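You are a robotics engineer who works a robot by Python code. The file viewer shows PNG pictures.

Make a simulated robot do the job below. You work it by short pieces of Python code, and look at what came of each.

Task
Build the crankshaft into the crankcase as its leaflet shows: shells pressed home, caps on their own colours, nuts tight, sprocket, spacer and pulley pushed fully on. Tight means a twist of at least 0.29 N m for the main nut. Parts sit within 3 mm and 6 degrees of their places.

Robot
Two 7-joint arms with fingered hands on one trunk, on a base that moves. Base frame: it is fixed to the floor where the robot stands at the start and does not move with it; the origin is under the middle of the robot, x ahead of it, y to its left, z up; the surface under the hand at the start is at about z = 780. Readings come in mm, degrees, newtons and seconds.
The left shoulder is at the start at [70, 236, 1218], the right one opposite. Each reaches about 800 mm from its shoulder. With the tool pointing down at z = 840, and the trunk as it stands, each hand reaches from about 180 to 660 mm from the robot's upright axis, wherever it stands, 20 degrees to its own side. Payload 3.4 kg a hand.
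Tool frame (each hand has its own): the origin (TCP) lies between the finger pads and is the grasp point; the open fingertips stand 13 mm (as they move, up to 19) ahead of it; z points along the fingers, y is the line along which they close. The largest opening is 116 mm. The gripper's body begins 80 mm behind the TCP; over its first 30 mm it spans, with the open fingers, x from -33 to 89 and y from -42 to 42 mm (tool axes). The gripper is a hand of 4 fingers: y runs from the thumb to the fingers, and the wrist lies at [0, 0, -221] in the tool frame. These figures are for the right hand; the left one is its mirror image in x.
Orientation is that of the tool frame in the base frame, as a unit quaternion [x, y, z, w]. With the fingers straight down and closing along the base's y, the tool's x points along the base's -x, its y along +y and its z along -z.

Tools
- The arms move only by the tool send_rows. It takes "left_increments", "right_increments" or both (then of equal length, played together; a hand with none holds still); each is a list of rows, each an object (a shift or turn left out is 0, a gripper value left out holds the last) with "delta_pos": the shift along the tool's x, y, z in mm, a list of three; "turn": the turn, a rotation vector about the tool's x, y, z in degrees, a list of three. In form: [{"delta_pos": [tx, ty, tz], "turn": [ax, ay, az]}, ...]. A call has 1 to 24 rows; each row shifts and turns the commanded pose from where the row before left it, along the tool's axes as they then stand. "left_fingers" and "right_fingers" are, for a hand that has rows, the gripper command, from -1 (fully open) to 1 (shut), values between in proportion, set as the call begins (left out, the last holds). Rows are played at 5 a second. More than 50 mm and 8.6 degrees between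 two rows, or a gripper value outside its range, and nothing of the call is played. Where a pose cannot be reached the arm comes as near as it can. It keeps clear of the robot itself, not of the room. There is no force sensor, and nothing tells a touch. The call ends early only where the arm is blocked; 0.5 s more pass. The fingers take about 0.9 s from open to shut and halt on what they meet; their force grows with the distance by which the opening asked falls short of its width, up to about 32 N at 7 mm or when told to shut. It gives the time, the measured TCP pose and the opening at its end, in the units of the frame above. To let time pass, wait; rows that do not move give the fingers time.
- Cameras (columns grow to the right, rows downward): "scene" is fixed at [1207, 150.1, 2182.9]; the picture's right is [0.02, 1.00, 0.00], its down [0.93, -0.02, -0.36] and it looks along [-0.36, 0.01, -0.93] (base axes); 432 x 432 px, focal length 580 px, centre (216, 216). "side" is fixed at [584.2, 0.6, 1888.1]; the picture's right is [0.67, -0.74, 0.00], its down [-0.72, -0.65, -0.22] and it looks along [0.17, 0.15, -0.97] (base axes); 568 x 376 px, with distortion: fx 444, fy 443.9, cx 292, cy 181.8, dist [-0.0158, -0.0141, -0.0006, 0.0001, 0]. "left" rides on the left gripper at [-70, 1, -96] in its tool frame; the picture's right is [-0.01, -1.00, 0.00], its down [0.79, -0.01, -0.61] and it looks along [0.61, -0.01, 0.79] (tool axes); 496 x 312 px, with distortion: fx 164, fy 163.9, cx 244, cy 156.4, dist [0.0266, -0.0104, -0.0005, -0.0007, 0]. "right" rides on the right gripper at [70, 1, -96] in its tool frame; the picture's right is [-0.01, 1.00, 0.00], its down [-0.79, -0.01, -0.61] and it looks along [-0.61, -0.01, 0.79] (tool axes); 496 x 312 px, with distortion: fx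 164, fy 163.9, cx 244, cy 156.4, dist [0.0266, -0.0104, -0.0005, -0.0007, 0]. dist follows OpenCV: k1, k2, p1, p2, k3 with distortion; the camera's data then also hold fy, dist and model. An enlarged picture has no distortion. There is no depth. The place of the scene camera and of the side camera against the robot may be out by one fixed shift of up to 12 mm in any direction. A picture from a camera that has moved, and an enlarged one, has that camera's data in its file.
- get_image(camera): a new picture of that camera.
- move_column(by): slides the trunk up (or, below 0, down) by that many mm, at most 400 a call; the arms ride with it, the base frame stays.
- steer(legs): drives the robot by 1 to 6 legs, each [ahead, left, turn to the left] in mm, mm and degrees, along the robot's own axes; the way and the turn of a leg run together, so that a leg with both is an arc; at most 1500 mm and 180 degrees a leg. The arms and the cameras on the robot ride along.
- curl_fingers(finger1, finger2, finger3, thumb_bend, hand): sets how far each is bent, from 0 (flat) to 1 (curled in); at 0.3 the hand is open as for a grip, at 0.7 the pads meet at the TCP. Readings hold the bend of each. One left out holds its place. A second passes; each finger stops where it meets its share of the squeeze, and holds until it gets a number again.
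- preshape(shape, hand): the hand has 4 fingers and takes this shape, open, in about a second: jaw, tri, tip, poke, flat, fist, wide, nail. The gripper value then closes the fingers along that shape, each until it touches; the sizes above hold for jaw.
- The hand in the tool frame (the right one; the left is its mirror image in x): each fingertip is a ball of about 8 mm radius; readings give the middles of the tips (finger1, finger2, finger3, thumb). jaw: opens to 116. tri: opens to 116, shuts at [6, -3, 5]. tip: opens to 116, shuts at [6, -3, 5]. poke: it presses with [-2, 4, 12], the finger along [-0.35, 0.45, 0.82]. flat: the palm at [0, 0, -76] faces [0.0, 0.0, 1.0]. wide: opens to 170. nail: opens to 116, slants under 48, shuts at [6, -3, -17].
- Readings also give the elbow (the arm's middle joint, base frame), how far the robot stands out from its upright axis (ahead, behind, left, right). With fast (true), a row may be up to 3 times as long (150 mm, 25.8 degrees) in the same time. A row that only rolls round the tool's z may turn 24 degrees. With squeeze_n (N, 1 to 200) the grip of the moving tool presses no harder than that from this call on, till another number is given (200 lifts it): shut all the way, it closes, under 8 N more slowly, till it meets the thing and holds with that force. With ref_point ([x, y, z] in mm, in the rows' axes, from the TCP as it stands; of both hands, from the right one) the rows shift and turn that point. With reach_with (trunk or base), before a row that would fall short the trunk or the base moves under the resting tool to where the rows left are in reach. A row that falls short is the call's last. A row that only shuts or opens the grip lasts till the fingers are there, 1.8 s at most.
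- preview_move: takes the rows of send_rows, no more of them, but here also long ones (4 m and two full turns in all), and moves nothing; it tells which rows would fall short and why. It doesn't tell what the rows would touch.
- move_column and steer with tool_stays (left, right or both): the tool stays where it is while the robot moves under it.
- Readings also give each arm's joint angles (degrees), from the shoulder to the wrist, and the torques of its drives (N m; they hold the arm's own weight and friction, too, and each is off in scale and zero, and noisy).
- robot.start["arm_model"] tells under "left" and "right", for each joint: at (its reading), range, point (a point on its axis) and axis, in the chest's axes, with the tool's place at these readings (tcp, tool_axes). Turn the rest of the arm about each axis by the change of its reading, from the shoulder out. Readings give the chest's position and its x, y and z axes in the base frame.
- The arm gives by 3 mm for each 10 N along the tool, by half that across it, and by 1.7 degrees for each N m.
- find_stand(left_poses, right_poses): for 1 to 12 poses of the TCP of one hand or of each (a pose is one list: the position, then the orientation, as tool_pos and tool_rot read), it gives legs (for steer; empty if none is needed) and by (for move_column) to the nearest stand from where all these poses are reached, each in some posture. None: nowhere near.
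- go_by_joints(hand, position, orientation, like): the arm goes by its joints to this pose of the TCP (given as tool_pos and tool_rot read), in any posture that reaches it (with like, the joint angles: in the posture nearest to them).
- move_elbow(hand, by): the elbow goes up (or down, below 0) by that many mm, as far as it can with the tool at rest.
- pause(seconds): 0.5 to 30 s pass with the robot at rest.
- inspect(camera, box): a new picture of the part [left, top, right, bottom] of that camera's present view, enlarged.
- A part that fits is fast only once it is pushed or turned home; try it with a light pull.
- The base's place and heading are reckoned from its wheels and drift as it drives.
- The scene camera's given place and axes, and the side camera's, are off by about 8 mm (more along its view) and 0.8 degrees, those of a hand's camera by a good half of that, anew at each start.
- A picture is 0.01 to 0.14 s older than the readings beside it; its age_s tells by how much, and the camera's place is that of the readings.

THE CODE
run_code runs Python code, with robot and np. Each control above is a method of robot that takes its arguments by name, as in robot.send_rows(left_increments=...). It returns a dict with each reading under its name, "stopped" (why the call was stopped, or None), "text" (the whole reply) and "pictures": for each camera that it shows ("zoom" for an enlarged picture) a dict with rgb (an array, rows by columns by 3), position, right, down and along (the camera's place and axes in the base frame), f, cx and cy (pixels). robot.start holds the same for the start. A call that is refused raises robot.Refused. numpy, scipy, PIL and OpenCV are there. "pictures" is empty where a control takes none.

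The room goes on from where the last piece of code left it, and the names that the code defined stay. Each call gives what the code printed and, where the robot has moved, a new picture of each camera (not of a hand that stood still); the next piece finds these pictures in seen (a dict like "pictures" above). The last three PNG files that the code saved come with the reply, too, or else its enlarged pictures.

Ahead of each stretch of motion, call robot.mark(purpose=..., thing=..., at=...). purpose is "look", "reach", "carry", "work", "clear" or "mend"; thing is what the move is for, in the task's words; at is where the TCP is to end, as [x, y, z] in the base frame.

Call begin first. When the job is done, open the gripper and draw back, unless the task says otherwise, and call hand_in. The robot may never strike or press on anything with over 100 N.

Request:
begin()

```text
The code runs in /workdir/runs/start0.
clock: 0.0
left_tool_pos: [381.9, 282.0, 1102.9]
left_tool_rot: [-0.001, 1.0, -0.001, 0.0]
left_grip_width: 115.9
left_shape: jaw
left_bend: [0.3, 0.3, 0.3, 0.3]
left_fingertips: [[-18.8, 66.0, 5.3], [19.2, 65.8, 5.2], [18.7, -65.3, 4.8], [-19.5, -66.0, 4.9]]
left_joint angles: [69.1, 67.9, -45.5, 122.3, 96.9, -115.1, 143.0]
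left_joint torques: [7.82, 3.05, 3.95, -0.5, 0.04, 0.03, -0.02]
left_elbow: [190.7, 484.0, 1196.3]
right_tool_pos: [521.8, -164.0, 1062.4]
right_tool_rot: [-0.002, 1.0, 0.001, -0.001]
right_grip_width: 116.1
right_shape: jaw
right_bend: [0.3, 0.3, 0.3, 0.3]
right_fingertips: [[18.9, 66.1, 4.7], [-18.5, 66.4, 5.5], [-18.2, -66.7, 5.0], [18.5, -66.5, 4.4]]
right_joint angles: [74.9, 31.1, -56.5, 86.7, -105.8, 114.0, 138.4]
right_joint torques: [14.21, 0.37, 5.81, 1.16, 0.12, 0.02, 0.07]
right_elbow: [308.1, -357.8, 1168.0]
trunk travel left (down, up): [-725.0, 215.0]
robot x, y, heading: [0.0, 0.6, -0.2]
stands out: [572.0, 263.0, 556.0, 433.0]
chest position: [3.3, 0.6, 1218.2]
chest axes: [[1.0, 0.0, -0.0028], [0.0, 1.0, -0.0006], [0.0028, 0.0006, 1.0]]
at 0 s; pictures: scene, right, left, side
```

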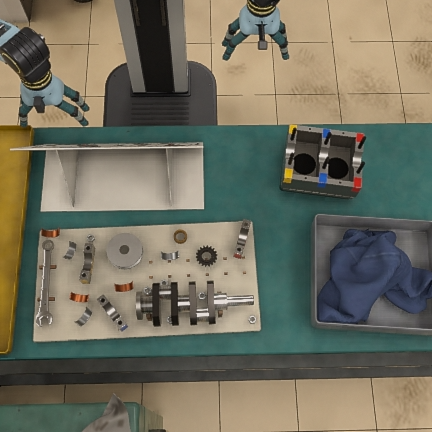

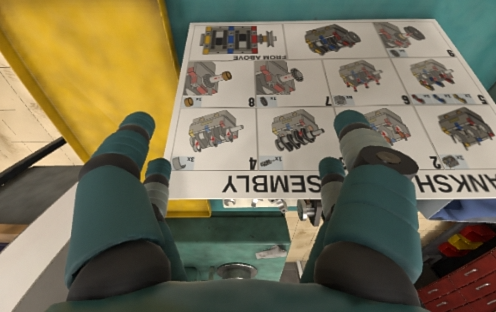

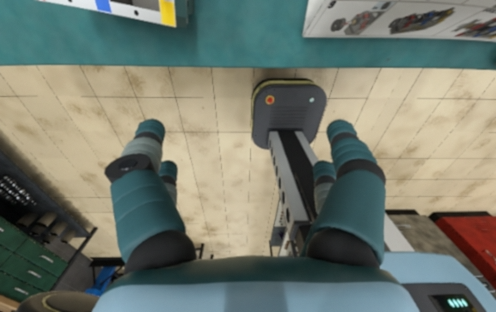

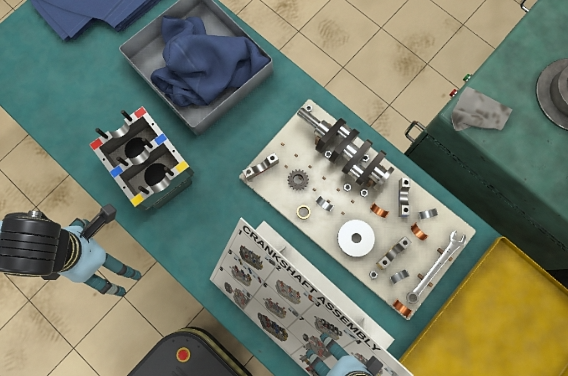

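```python
import numpy as np, cv2
from PIL import Image
print(robot.start.keys())
print(robot.start['text'])
for k,v in robot.start['pictures'].items():
    print(k,{a:(b if a!='rgb' else b.shape) for a,b in v.items()})
print(robot.start['arm_model'])
r=robot.inspect(camera='right',box=[160,10,496,210])
print(r.keys(), r['text'])
z=r['pictures']['zoom']
print({a:(b if a!='rgb' else b.shape) for a,b in z.items()})
Image.fromarray(z['rgb']).rotate(180).save('a.png')
```

```text
dict_keys(['stopped', 'text', 'clock', 'left_tool_pos', 'left_tool_rot', 'left_grip_width', 'left_shape', 'left_bend', 'left_fingertips', 'left_joint angles', 'left_joint torques', 'left_elbow', 'right_tool_pos', 'right_tool_rot', 'right_grip_width', 'right_shape', 'right_bend', 'right_fingertips', 'right_joint angles', 'right_joint torques', 'right_elbow', 'trunk travel left (down, up)', 'robot x, y, heading', 'stands out', 'chest position', 'chest axes', 'pictures', 'arm_model'])
clock: 0.0
left_tool_pos: [381.9, 282.0, 1102.9]
left_tool_rot: [-0.001, 1.0, -0.001, 0.0]
left_grip_width: 115.9
left_shape: jaw
left_bend: [0.3, 0.3, 0.3, 0.3]
left_fingertips: [[-18.8, 66.0, 5.3], [19.2, 65.8, 5.2], [18.7, -65.3, 4.8], [-19.5, -66.0, 4.9]]
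left_joint angles: [69.1, 67.9, -45.5, 122.3, 96.9, -115.1, 143.0]
left_joint torques: [7.82, 3.05, 3.95, -0.5, 0.04, 0.03, -0.02]
left_elbow: [190.7, 484.0, 1196.3]
right_tool_pos: [521.8, -164.0, 1062.4]
right_tool_rot: [-0.002, 1.0, 0.001, -0.001]
right_grip_width: 116.1
right_shape: jaw
right_bend: [0.3, 0.3, 0.3, 0.3]
right_fingertips: [[18.9, 66.1, 4.7], [-18.5, 66.4, 5.5], [-18.2, -66.7, 5.0], [18.5, -66.5, 4.4]]
right_joint angles: [74.9, 31.1, -56.5, 86.7, -105.8, 114.0, 138.4]
right_joint torques: [14.21, 0.37, 5.81, 1.16, 0.12, 0.02, 0.07]
right_elbow: [308.1, -357.8, 1168.0]
trunk travel left (down, up): [-725.0, 215.0]
robot x, y, heading: [0.0, 0.6, -0.2]
stands out: [572.0, 263.0, 556.0, 433.0]
chest position: [3.3, 0.6, 1218.2]
chest axes: [[1.0, 0.0, -0.0028], [0.0, 1.0, -0.0006], [0.0028, 0.0006, 1.0]]
scene {'position': array([1207. ,  150.1, 2182.9]), 'right': array([0.0232, 0.9997, 0.    ]), 'down': array([ 0.9339, -0.0216, -0.3568]), 'along': array([-0.3567,  0.0083, -0.9342]), 'f': 580.3, 'cx': 216.0, 'cy': 216.0, 'age_s': 0.091, 'rgb': (432, 432, 3)}
right {'position': array([ 453. , -166.3, 1159. ]), 'right': array([ 7.8e-03,  1.0e+00, -5.0e-04]), 'down': array([ 0.7949, -0.006 ,  0.6067]), 'along': array([ 0.6067, -0.0051, -0.795 ]), 'f': 164.0, 'cx': 244.0, 'cy': 156.4, 'fy': 163.9, 'dist': array([ 0.0266, -0.0104, -0.0005, -0.0007,  0.    ]), 'model': 'radial', 'age_s': 0.017, 'rgb': (312, 496, 3)}
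left {'position': array([ 452.3,  282.7, 1199.5]), 'right': array([ 0.0108, -0.9999,  0.0012]), 'down': array([-0.7946, -0.0079,  0.6071]), 'along': array([-0.6071, -0.0075, -0.7946]), 'f': 164.0, 'cx': 244.0, 'cy': 156.4, 'fy': 163.9, 'dist': array([ 0.0266, -0.0104, -0.0005, -0.0007,  0.    ]), 'model': 'radial', 'age_s': 0.049, 'rgb': (312, 496, 3)}
side {'position': array([5.8420e+02, 6.0000e-01, 1.8881e+03]), 'right': array([ 0.6703, -0.7421,  0.    ]), 'down': array([-0.7232, -0.6532, -0.2242]), 'along': array([ 0.1664,  0.1503, -0.9745]), 'f': 444.0, 'cx': 292.0, 'cy': 181.8, 'fy': 443.9, 'dist': array([-0.0158, -0.0141, -0.0006,  0.0001,  0.    ]), 'model': 'radial', 'age_s': 0.044, 'rgb': (376, 568, 3)}
{'left': {'at': [69.06, 67.87, -45.47, 122.31, 96.9, -115.1, 143.02], 'range': [[-66.0, 170.0], [-23.0, 147.0], [-147.0, 147.0], [2.0, 144.0], [-164.0, 164.0], [-115.0, 115.0], [-172.0, 172.0]], 'point': [[66.6, 168.5, 0.4], [66.6, 235.4, 0.4], [95.5, 311.4, -10.5], [187.8, 481.0, -23.9], [262.4, 429.2, 20.8], [374.6, 280.1, 109.0], [374.9, 280.1, 54.0]], 'axis': [[0.0, -1.0, -0.0006], [0.3548, -0.0005, 0.935], [-0.3523, -0.9264, 0.1331], [0.3544, -0.2637, -0.8971], [-0.5437, 0.7224, -0.4272], [-0.7978, -0.6029, -0.004], [-0.0051, 0.0001, 1.0]], 'slides': [False, False, False, False, False, False, False], 'tcp': [375.8, 280.1, -112.5], 'tool_axes': [[-1.0, -0.0017, -0.0051], [-0.0017, 1.0, -0.0002], [0.0051, -0.0001, -1.0]]}, 'right': {'at': [74.91, 31.1, -56.49, 86.7, -105.77, 113.99, 138.37], 'range': [[-66.0, 170.0], [-23.0, 147.0], [-147.0, 147.0], [2.0, 144.0], [-164.0, 164.0], [-115.0, 115.0], [-172.0, 172.0]], 'point': [[66.6, -169.9, 0.2], [66.6, -236.8, 0.1], [134.5, -279.2, -18.0], [308.9, -357.6, -48.2], [390.4, -307.2, -15.4], [515.3, -166.3, 69.1], [515.6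, -166.3, 14.1]], 'axis': [[0.0, -1.0, -0.0006], [-0.2577, 0.0006, -0.9662], [0.8273, -0.5164, -0.221], [-0.0607, -0.4733, 0.8788], [0.6051, 0.6827, 0.4095], [-0.7474, 0.6643, -0.0031], [0.0044, 0.0004, -1.0]], 'slides': [False, False, False, False, False, False, False], 'tcp': [516.3, -166.2, -152.3], 'tool_axes': [[-1.0, 0.0, -0.0044], [-0.0001, 1.0, 0.0004], [0.0044, 0.0004, -1.0]]}}
dict_keys(['stopped', 'text', '1.45 times; it has an f, cx and cy of its own', 'pictures']) 1.45 times; it has an f, cx and cy of its own
{'position': array([ 453. , -166.3, 1159. ]), 'right': array([ 7.8e-03,  1.0e+00, -5.0e-04]), 'down': array([ 0.7949, -0.006 ,  0.6067]), 'along': array([ 0.6067, -0.0051, -0.795 ]), 'f': 237.0, 'cx': 120.2, 'cy': 225.6, 'age_s': 0.017, 'rgb': (312, 496, 3)}
at 0 s; pictures: a.png
```

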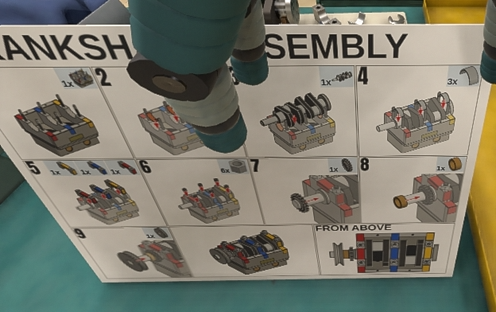

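```python
def zoom(cam,box):
    r=robot.inspect(camera=cam,box=[int(b) for b in box])
    return r['pictures']['zoom']
def up(a,s=2):
    return cv2.resize(a,None,fx=s,fy=s,interpolation=cv2.INTER_CUBIC)
def save(n,a): Image.fromarray(a).save(n)
boxes=[[410,100,496,175],[340,100,420,170],[255,100,335,170],[178,100,262,170]]
ims=[np.rot90(zoom('right',b)['rgb'],2) for b in boxes]
print([i.shape for i in ims])
save('a.png',up(np.vstack([np.hstack(ims[:2]),np.hstack(ims[2:])]),1.5))
boxes=[[400,52,490,112],[325,52,415,112],[252,52,332,112],[180,52,260,112]]
ims=[np.rot90(zoom('right',b)['rgb'],2) for b in boxes]
save('b.png',up(np.vstack([np.hstack(ims[:2]),np.hstack(ims[2:])]),1.5))
boxes=[[370,15,455,65],[285,15,375,65],[195,15,285,65],[195,20,255,60]]
ims=[np.rot90(zoom('right',b)['rgb'],2) for b in boxes]
save('c.png',up(np.vstack([np.hstack(ims[:2]),np.hstack(ims[2:])]),1.5))
```

```text
[(312, 496, 3), (312, 496, 3), (312, 496, 3), (312, 496, 3)]
at 0 s; pictures: a.png, b.png, c.png
```

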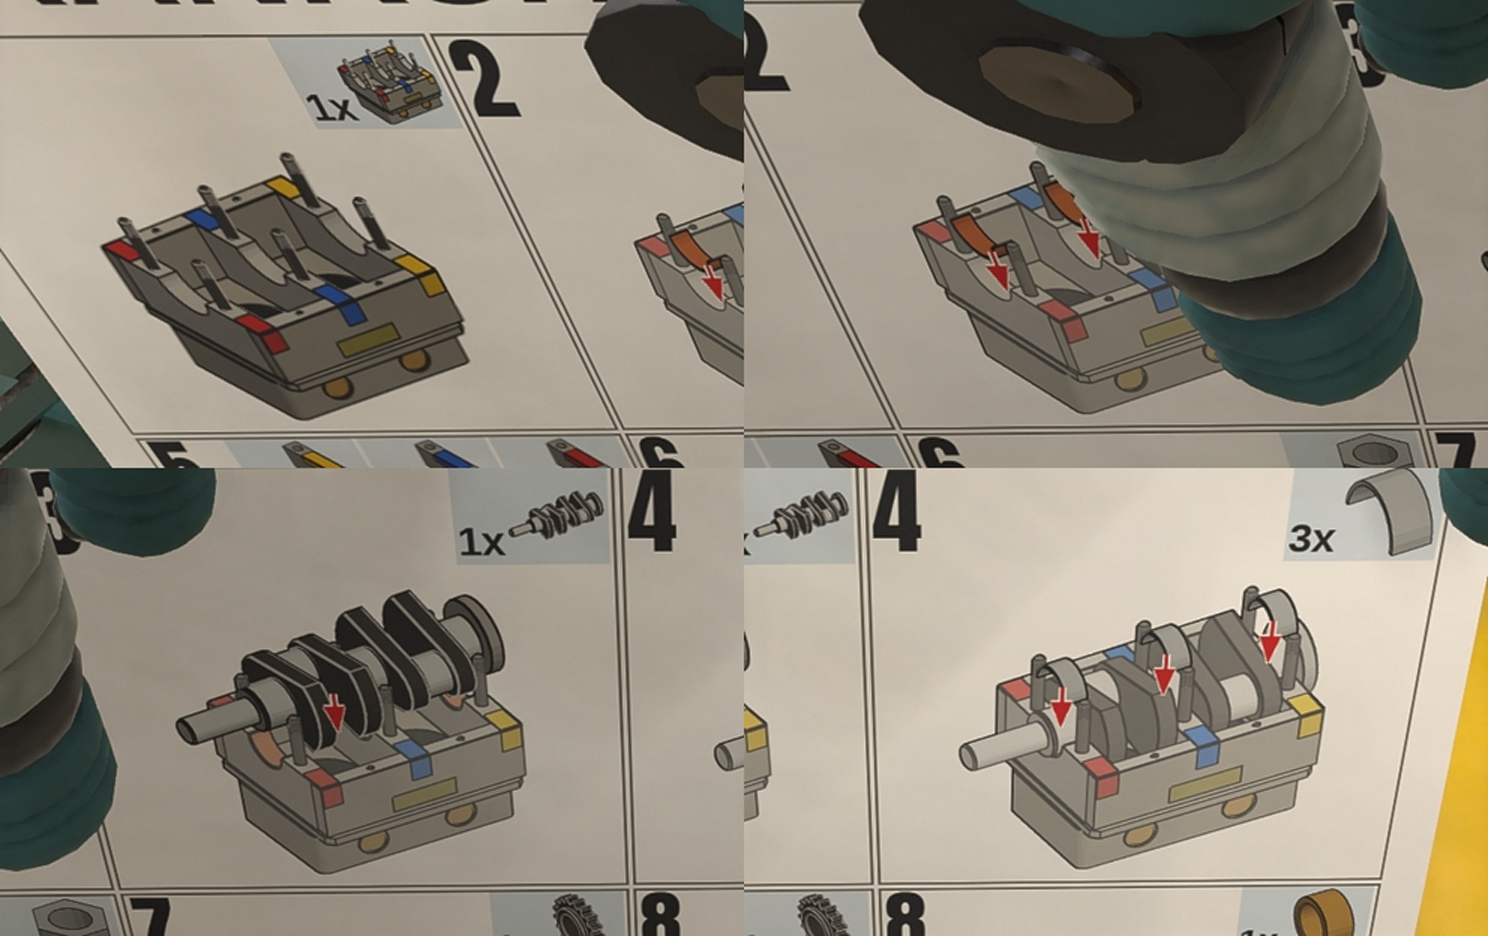

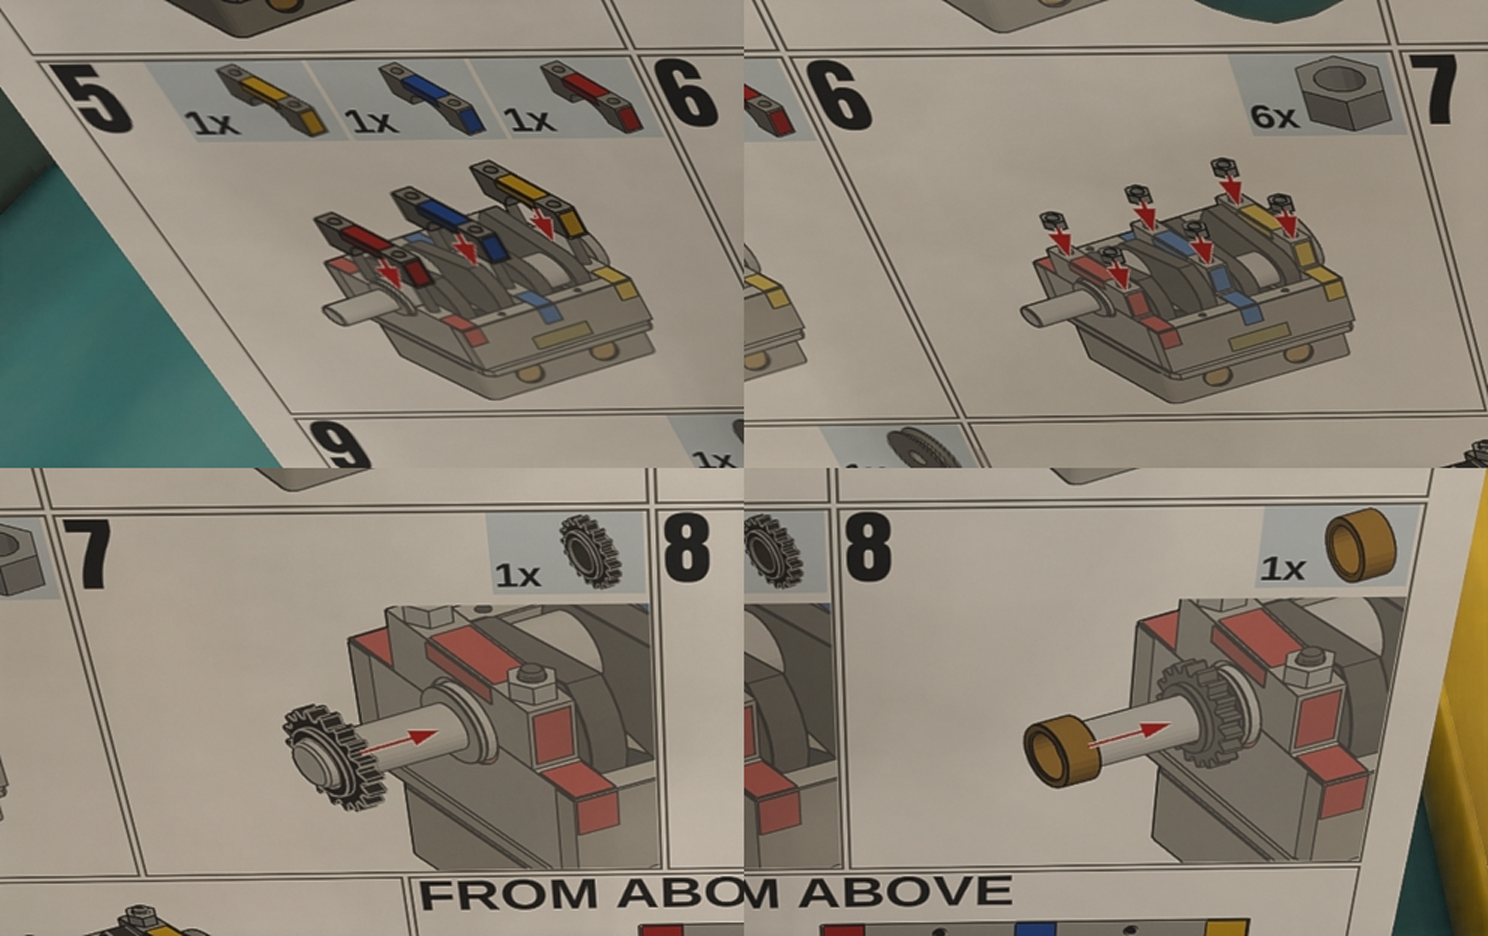

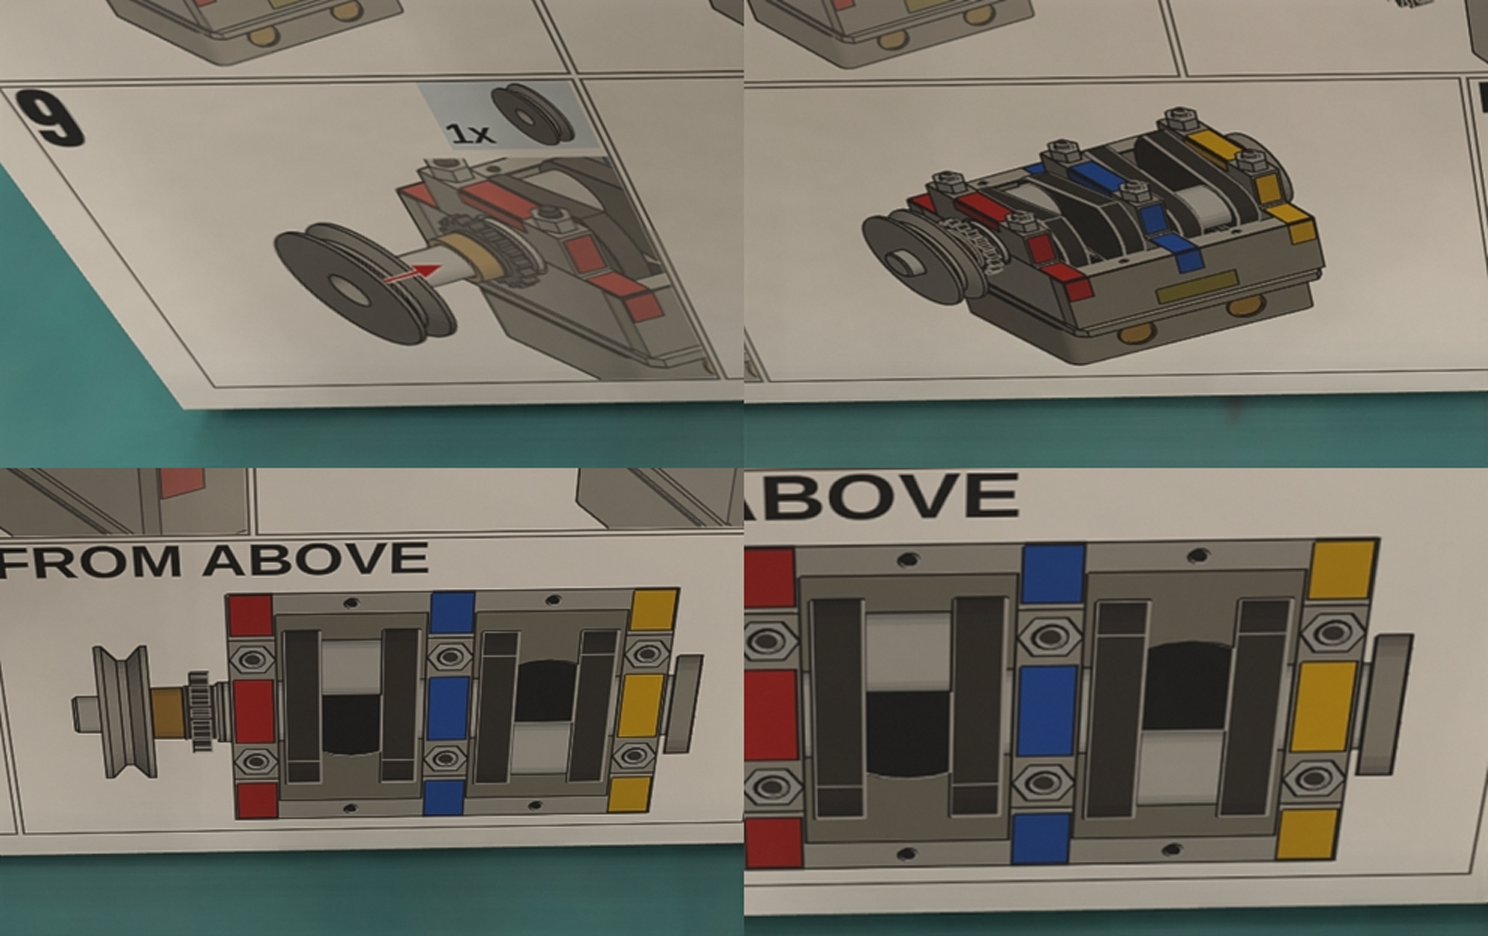

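```python
Z={}
Z['sc_trayL']=zoom('scene',[25,215,155,345])
Z['sc_trayR']=zoom('scene',[135,215,265,345])
Z['sc_case']=zoom('scene',[275,112,375,212])
save('a.png',up(Z['sc_trayL']['rgb'],2.5));save('b.png',up(Z['sc_trayR']['rgb'],2.5));save('c.png',up(Z['sc_case']['rgb'],2.5))
for k,v in Z.items(): print(k,v['rgb'].shape,v['f'],v['cx'],v['cy'])
```

```text
sc_trayL (432, 432, 3) 1928.4 634.7 3.3
sc_trayR (432, 432, 3) 1928.4 269.2 3.3
sc_case (432, 432, 3) 2506.9 -254.9 449.3
at 0 s; pictures: a.png, b.png, c.png
```

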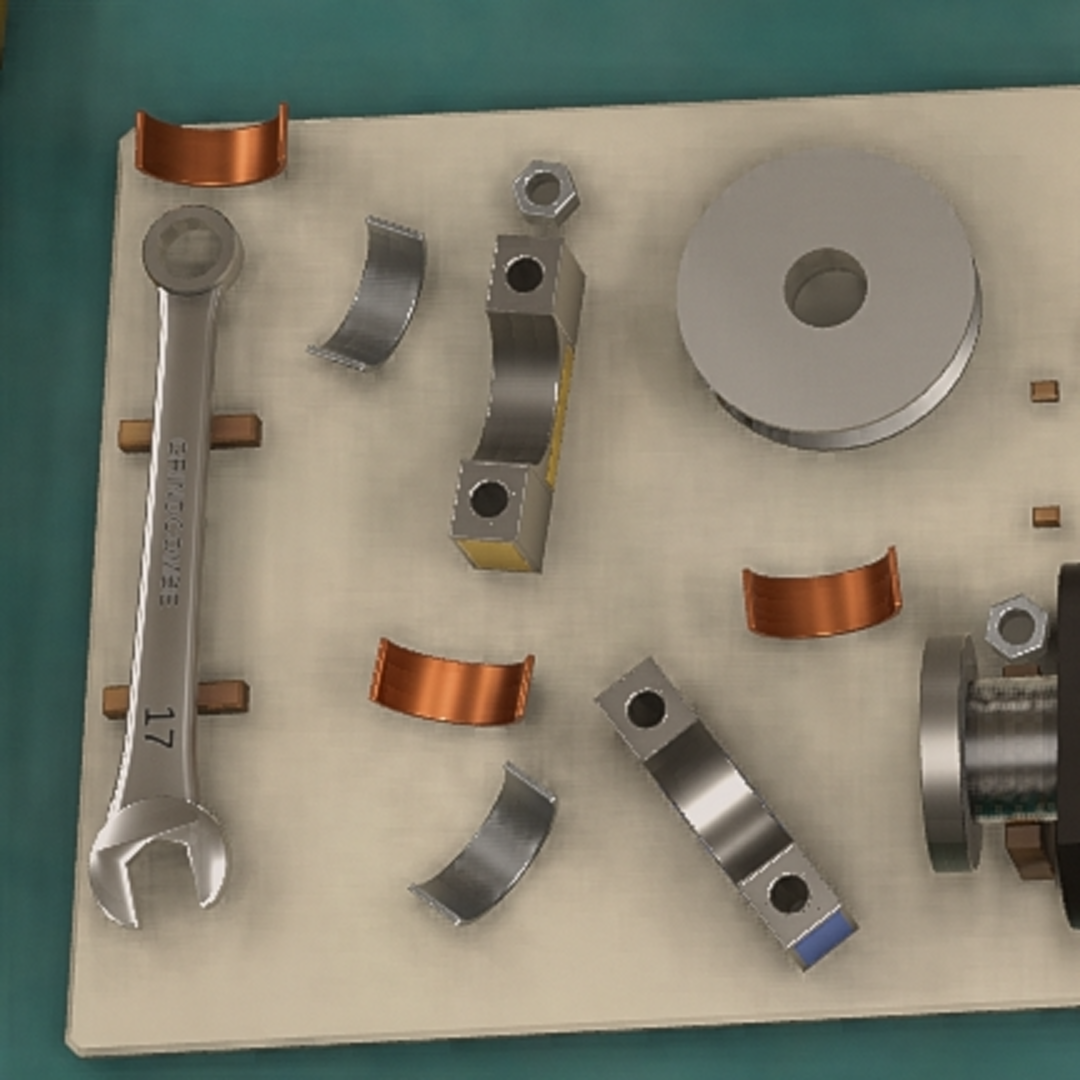

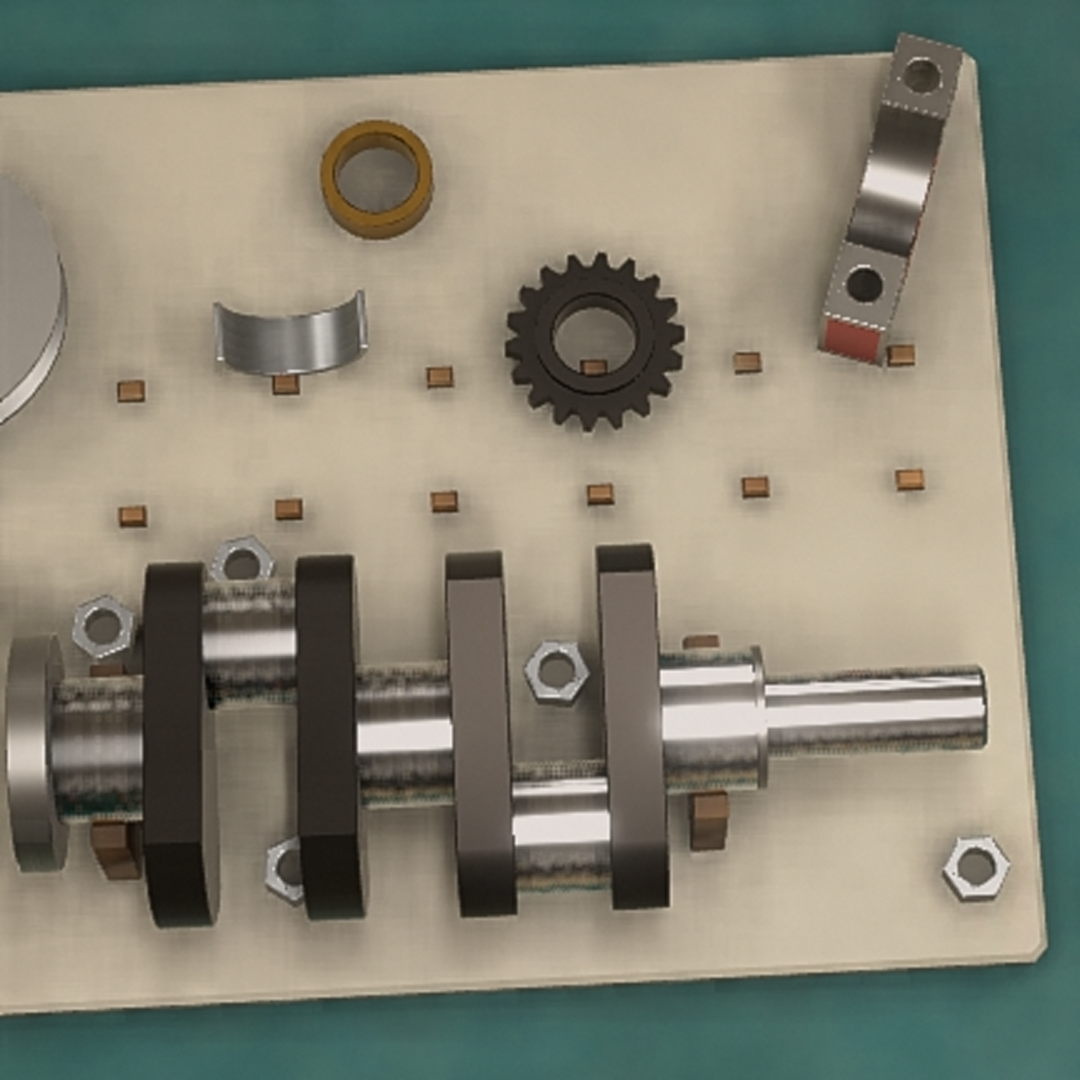

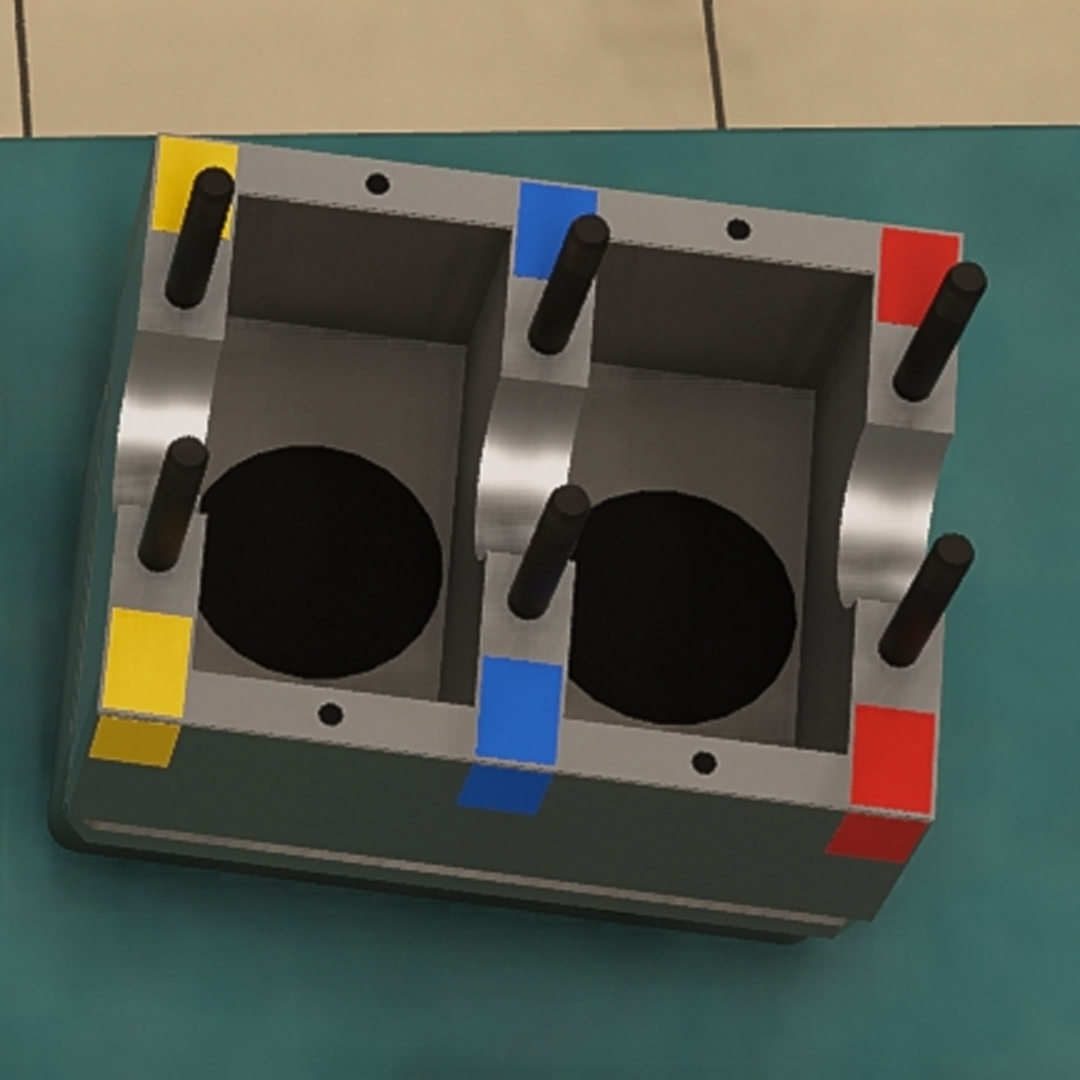

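```python
Z['sd_trayA']=zoom('side',[235,90,405,230])
Z['sd_trayB']=zoom('side',[325,170,485,325])
Z['sd_case']=zoom('side',[80,100,205,215])
save('a.png',up(Z['sd_trayA']['rgb'],2.5));save('b.png',up(Z['sd_trayB']['rgb'],2.5));save('c.png',up(Z['sd_case']['rgb'],2.5))
for k,v in Z.items(): print(k,v['rgb'].shape,v['f'],v['cx'],v['cy'])
```

```text
sc_trayL (432, 432, 3) 1928.4 634.7 3.3
sc_trayR (432, 432, 3) 1928.4 269.2 3.3
sc_case (432, 432, 3) 2506.9 -254.9 449.3
sd_trayA (377, 568, 3) 1192.2 208.5 246.8
sd_trayB (377, 568, 3) 1071.5 9.8 28.5
sd_case (377, 568, 3) 1446.9 772.9 267.5
at 0 s; pictures: a.png, b.png, c.png
```

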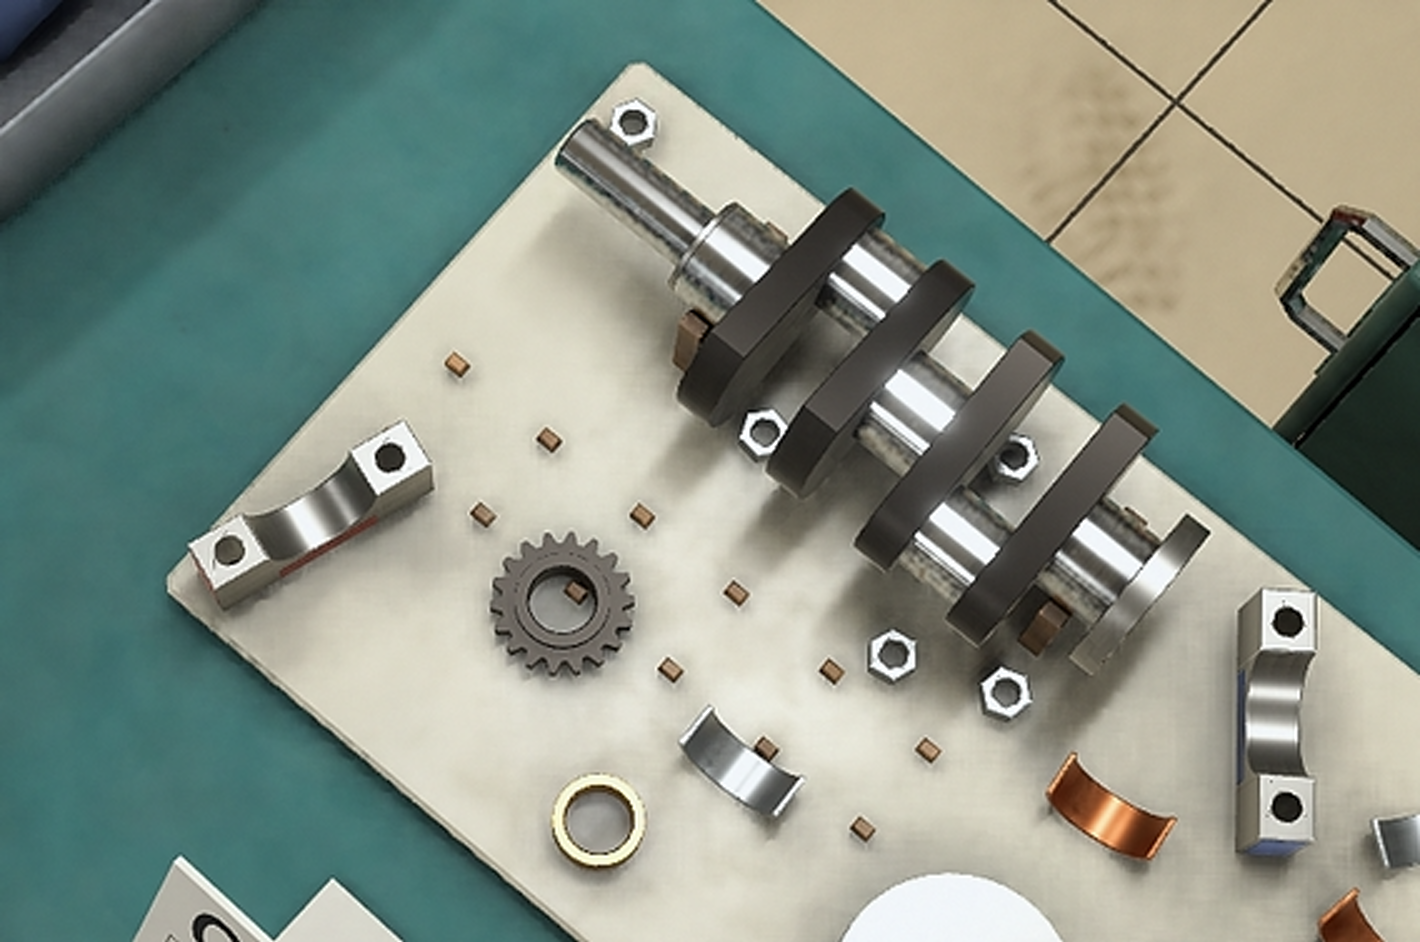

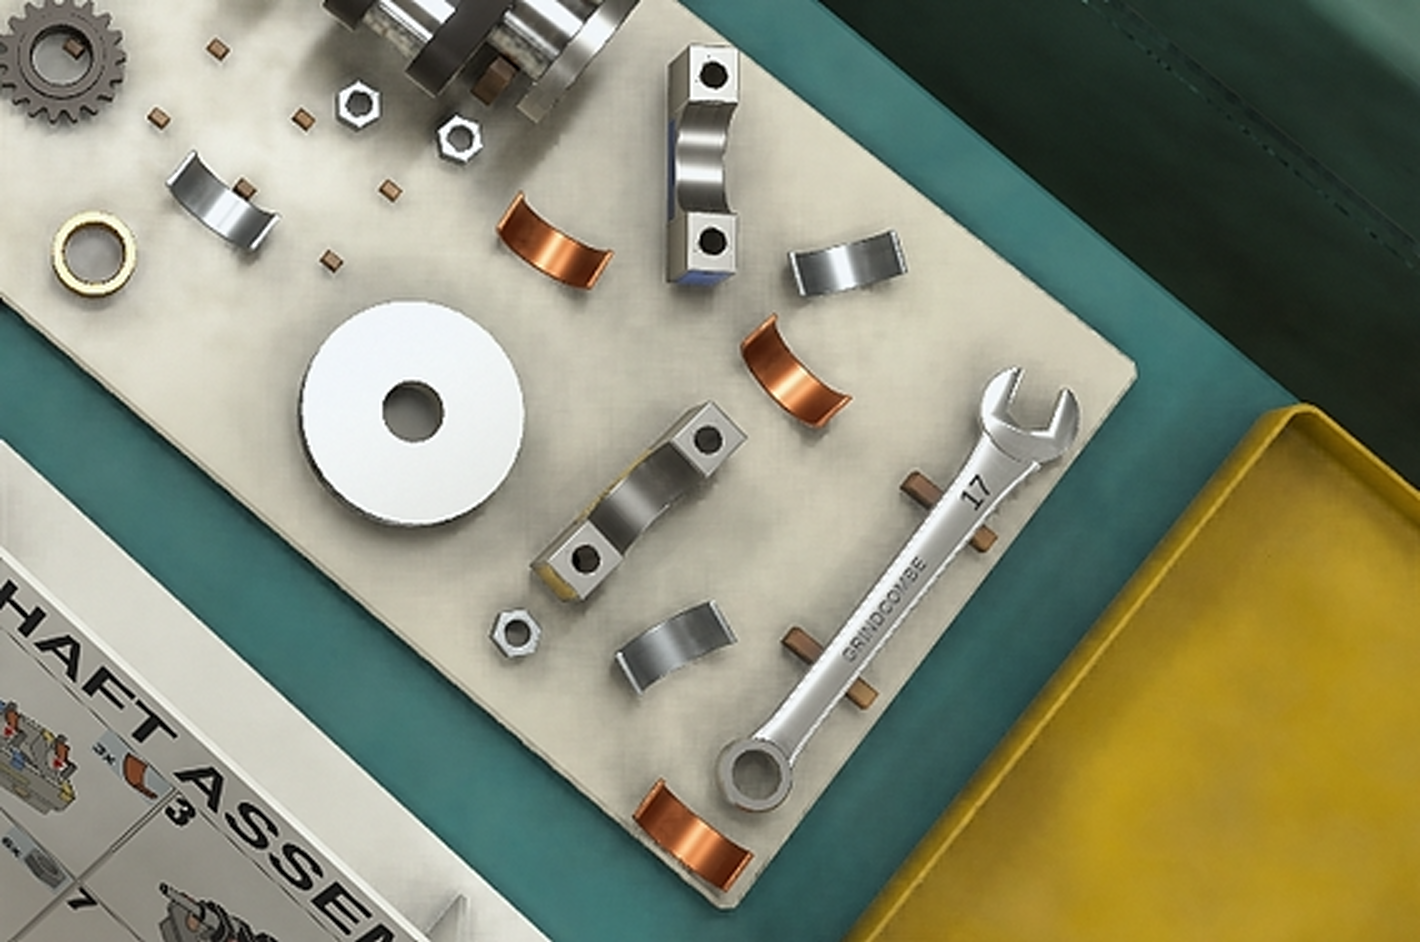

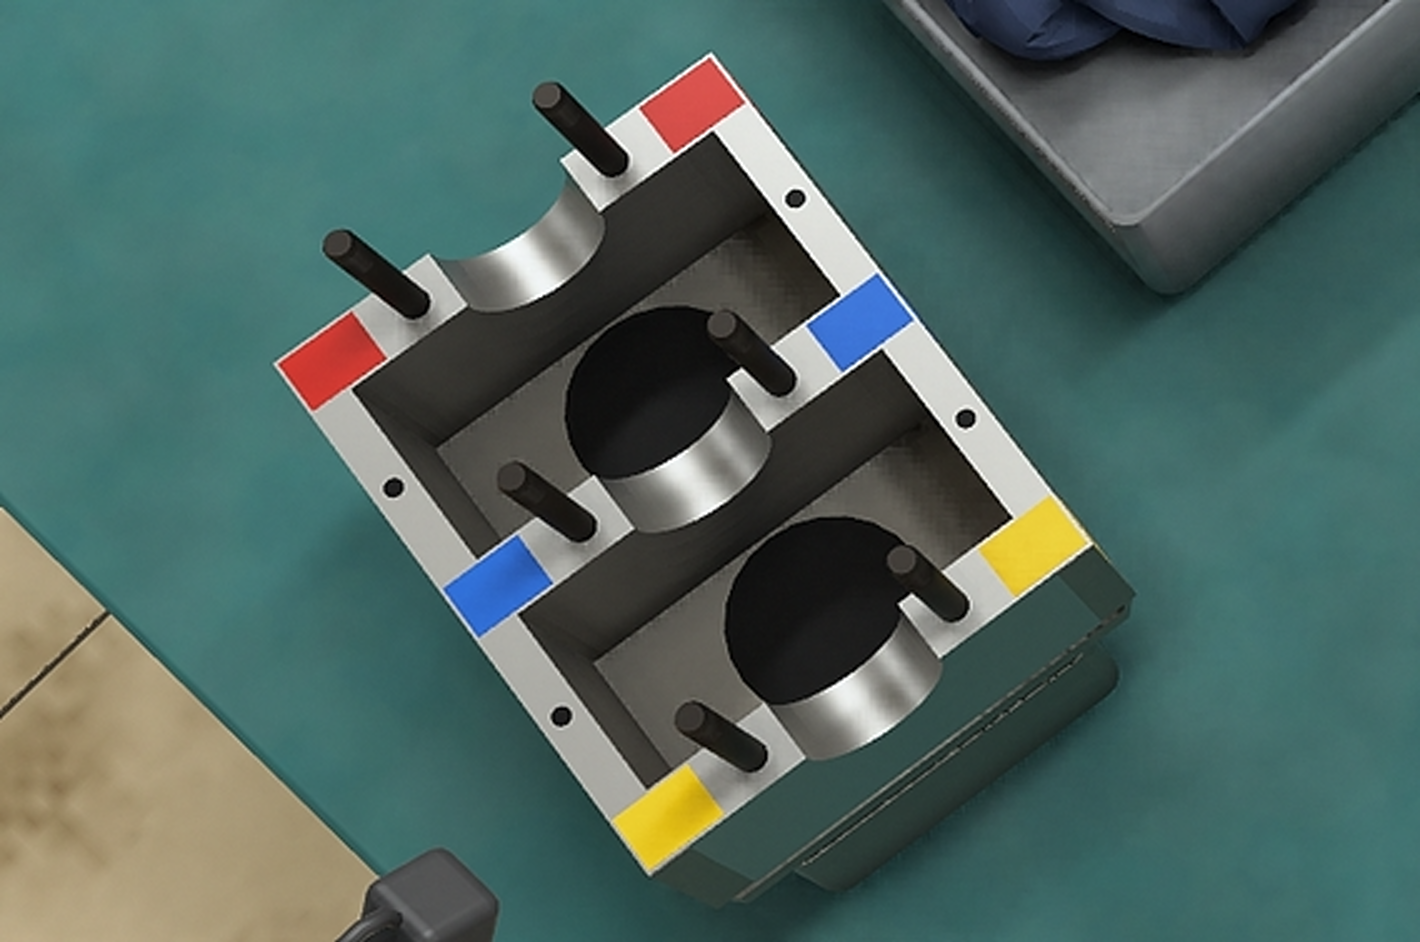

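```python
import time, os, pickle
print(os.getcwd())
from scipy.spatial.transform import Rotation as Rot, Slerp
from scipy.optimize import least_squares
np.set_printoptions(precision=2,suppress=True,linewidth=160)
def camR(p): return np.array([p['right'],p['down'],p['along']]).T
def ray0(p,u,v):
    d=camR(p)@np.array([(u-p['cx'])/p['f'],(v-p['cy'])/p['f'],1.]); return np.array(p['position'],float),d/np.linalg.norm(d)
def tri(rays):
    A=np.zeros((3,3));b=np.zeros(3)
    for o,d in rays:
        M=np.eye(3)-np.outer(d,d);A+=M;b+=M@o
    x=np.linalg.solve(A,b)
    return x,[round(float(np.linalg.norm(np.cross(x-o,d))),2) for o,d in rays]
def r25(k,u,v): return ray0(Z[k],u/2.5,v/2.5)
pairs={'case Yn':(('sc_case',160,135),('sd_case',650,875)),'case Yf':(('sc_case',100,712),('sd_case',1093,543)),
'case Rn':(('sc_case',962,235),('sd_case',275,364)),'case Rf':(('sc_case',932,818),('sd_case',711,54)),
'studYn':(('sc_case',213,184),('sd_case',690,716)),'studYf':(('sc_case',189,453),('sd_case',902,559)),
'studRn':(('sc_case',966,278),('sd_case',339,243)),'studRf':(('sc_case',953,550),('sd_case',548,96)),
'nut far':(('sc_trayR',976,866),('sd_trayA',633,122)),'sprocket':(('sc_trayR',596,334),('sd_trayA',563,598)),
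'spacer':(('sc_trayR',377,174),('sd_trayA',599,819)),'redcap n':(('sc_trayR',922,75),('sd_trayA',229,549)),'redcap f':(('sc_trayR',864,284),('sd_trayA',390,457)),
'pulley':(('sc_trayL',826,288),('sd_trayB',413,410)),'ycap n':(('sc_trayL',525,273),('sd_trayB',584,559)),'ycap f':(('sc_trayL',489,498),('sd_trayB',707,439)),
'bcap n':(('sc_trayL',646,708),('sd_trayB',712,241)),'bcap f':(('sc_trayL',789,893),('sd_trayB',713,75)),
'ring':(('sc_trayL',190,250),('sd_trayB',756,774)),'nut0':(('sc_trayL',544,188),('sd_trayB',517,633)),
'traycorner':(('sc_trayL',72,1045),('sd_trayB',1135,370)),'traycorner2':(('sc_trayR',1042,950),('sd_trayA',640,65)),'traycorner3':(('sc_trayR',970,57),('sd_trayA',168,585)),
'nose':(('sc_trayR',985,706),('sd_trayA',575,140))}
for k,(a,b) in pairs.items():
    print(k,*tri([r25(*a),r25(*b)]))
S0=robot.start['pictures']
def onz(r,z): o,d=r; return o+d*(z-o[2])/d[2]
print('table edge',onz(ray0(S0['scene'],216,125),780),onz(ray0(S0['scene'],216,355),780))
print('leaflet top', tri([ray0(S0['scene'],203,143),ray0(S0['side'],241,218)]))
print('base',[onz(ray0(S0['left'],u,v),150) for u,v in [(285,80),(255,90),(322,90),(285,150)]])
save('a.png',up(zoom('side',[0,180,160,320])['rgb'],2.5))
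save('b.png',up(zoom('scene',[0,20,120,140])['rgb'],2))
save('c.png',up(zoom('left',[200,40,360,200])['rgb'],2))
```

```text
/workdir/runs/start0
case Yn [478.51 359.77 917.9 ] [10.7, 10.7]
case Yf [624.37 336.81 917.21] [10.69, 10.69]
case Rn [508.91 540.98 920.66] [11.33, 11.33]
case Rf [653.88 518.43 919.37] [11.35, 11.35]
studYn [520.13 362.71 969.17] [10.95, 10.95]
studYf [586.01 352.84 967.95] [10.65, 10.65]
studRn [546.99 525.42 970.35] [11.04, 11.04]
studRf [612.68 515.44 969.2 ] [10.94, 10.94]
nut far [943.92 253.39 816.13] [11.73, 11.73]
sprocket [785.37 147.82 820.54] [11.28, 11.28]
spacer [733.29  83.37 817.69] [11.42, 11.42]
redcap n [714.05 245.76 844.42] [11.44, 11.44]
redcap f [778.39 226.29 843.35] [11.39, 11.39]
pulley [769.42 -52.86 825.57] [11.47, 11.47]
ycap n [ 767.47 -138.68  838.14] [11.58, 11.58]
ycap f [ 835.28 -145.06  838.47] [11.67, 11.67]
bcap n [897.46 -97.23 839.14] [11.54, 11.54]
bcap f [950.51 -55.09 839.05] [11.49, 11.49]
ring [ 751.97 -242.99  817.3 ] [11.65, 11.65]
nut0 [ 732.14 -140.49  811.6 ] [11.5, 11.5]
traycorner [ 982.74 -262.04  800.44] [11.97, 11.97]
traycorner2 [966.66 270.77 805.38] [10.63, 10.63]
traycorner3 [693.62 263.16 803.8 ] [11.41, 11.41]
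nose [908.57 253.84 863.  ] [10.78, 10.78]
table edge [403.28 168.77 780.  ] [1024.01  154.4   780.  ]
leaflet top (array([ 611.6 ,  142.94, 1073.28]), [7.56, 7.56])
base [array([224.07,  35.41, 150.  ]), array([165.13, 210.7 , 150.  ]), array([ 169.45, -201.63,  150.  ]), array([-283.37,  -47.25,  150.  ])]
at 0 s; pictures: a.png, b.png, c.png
```

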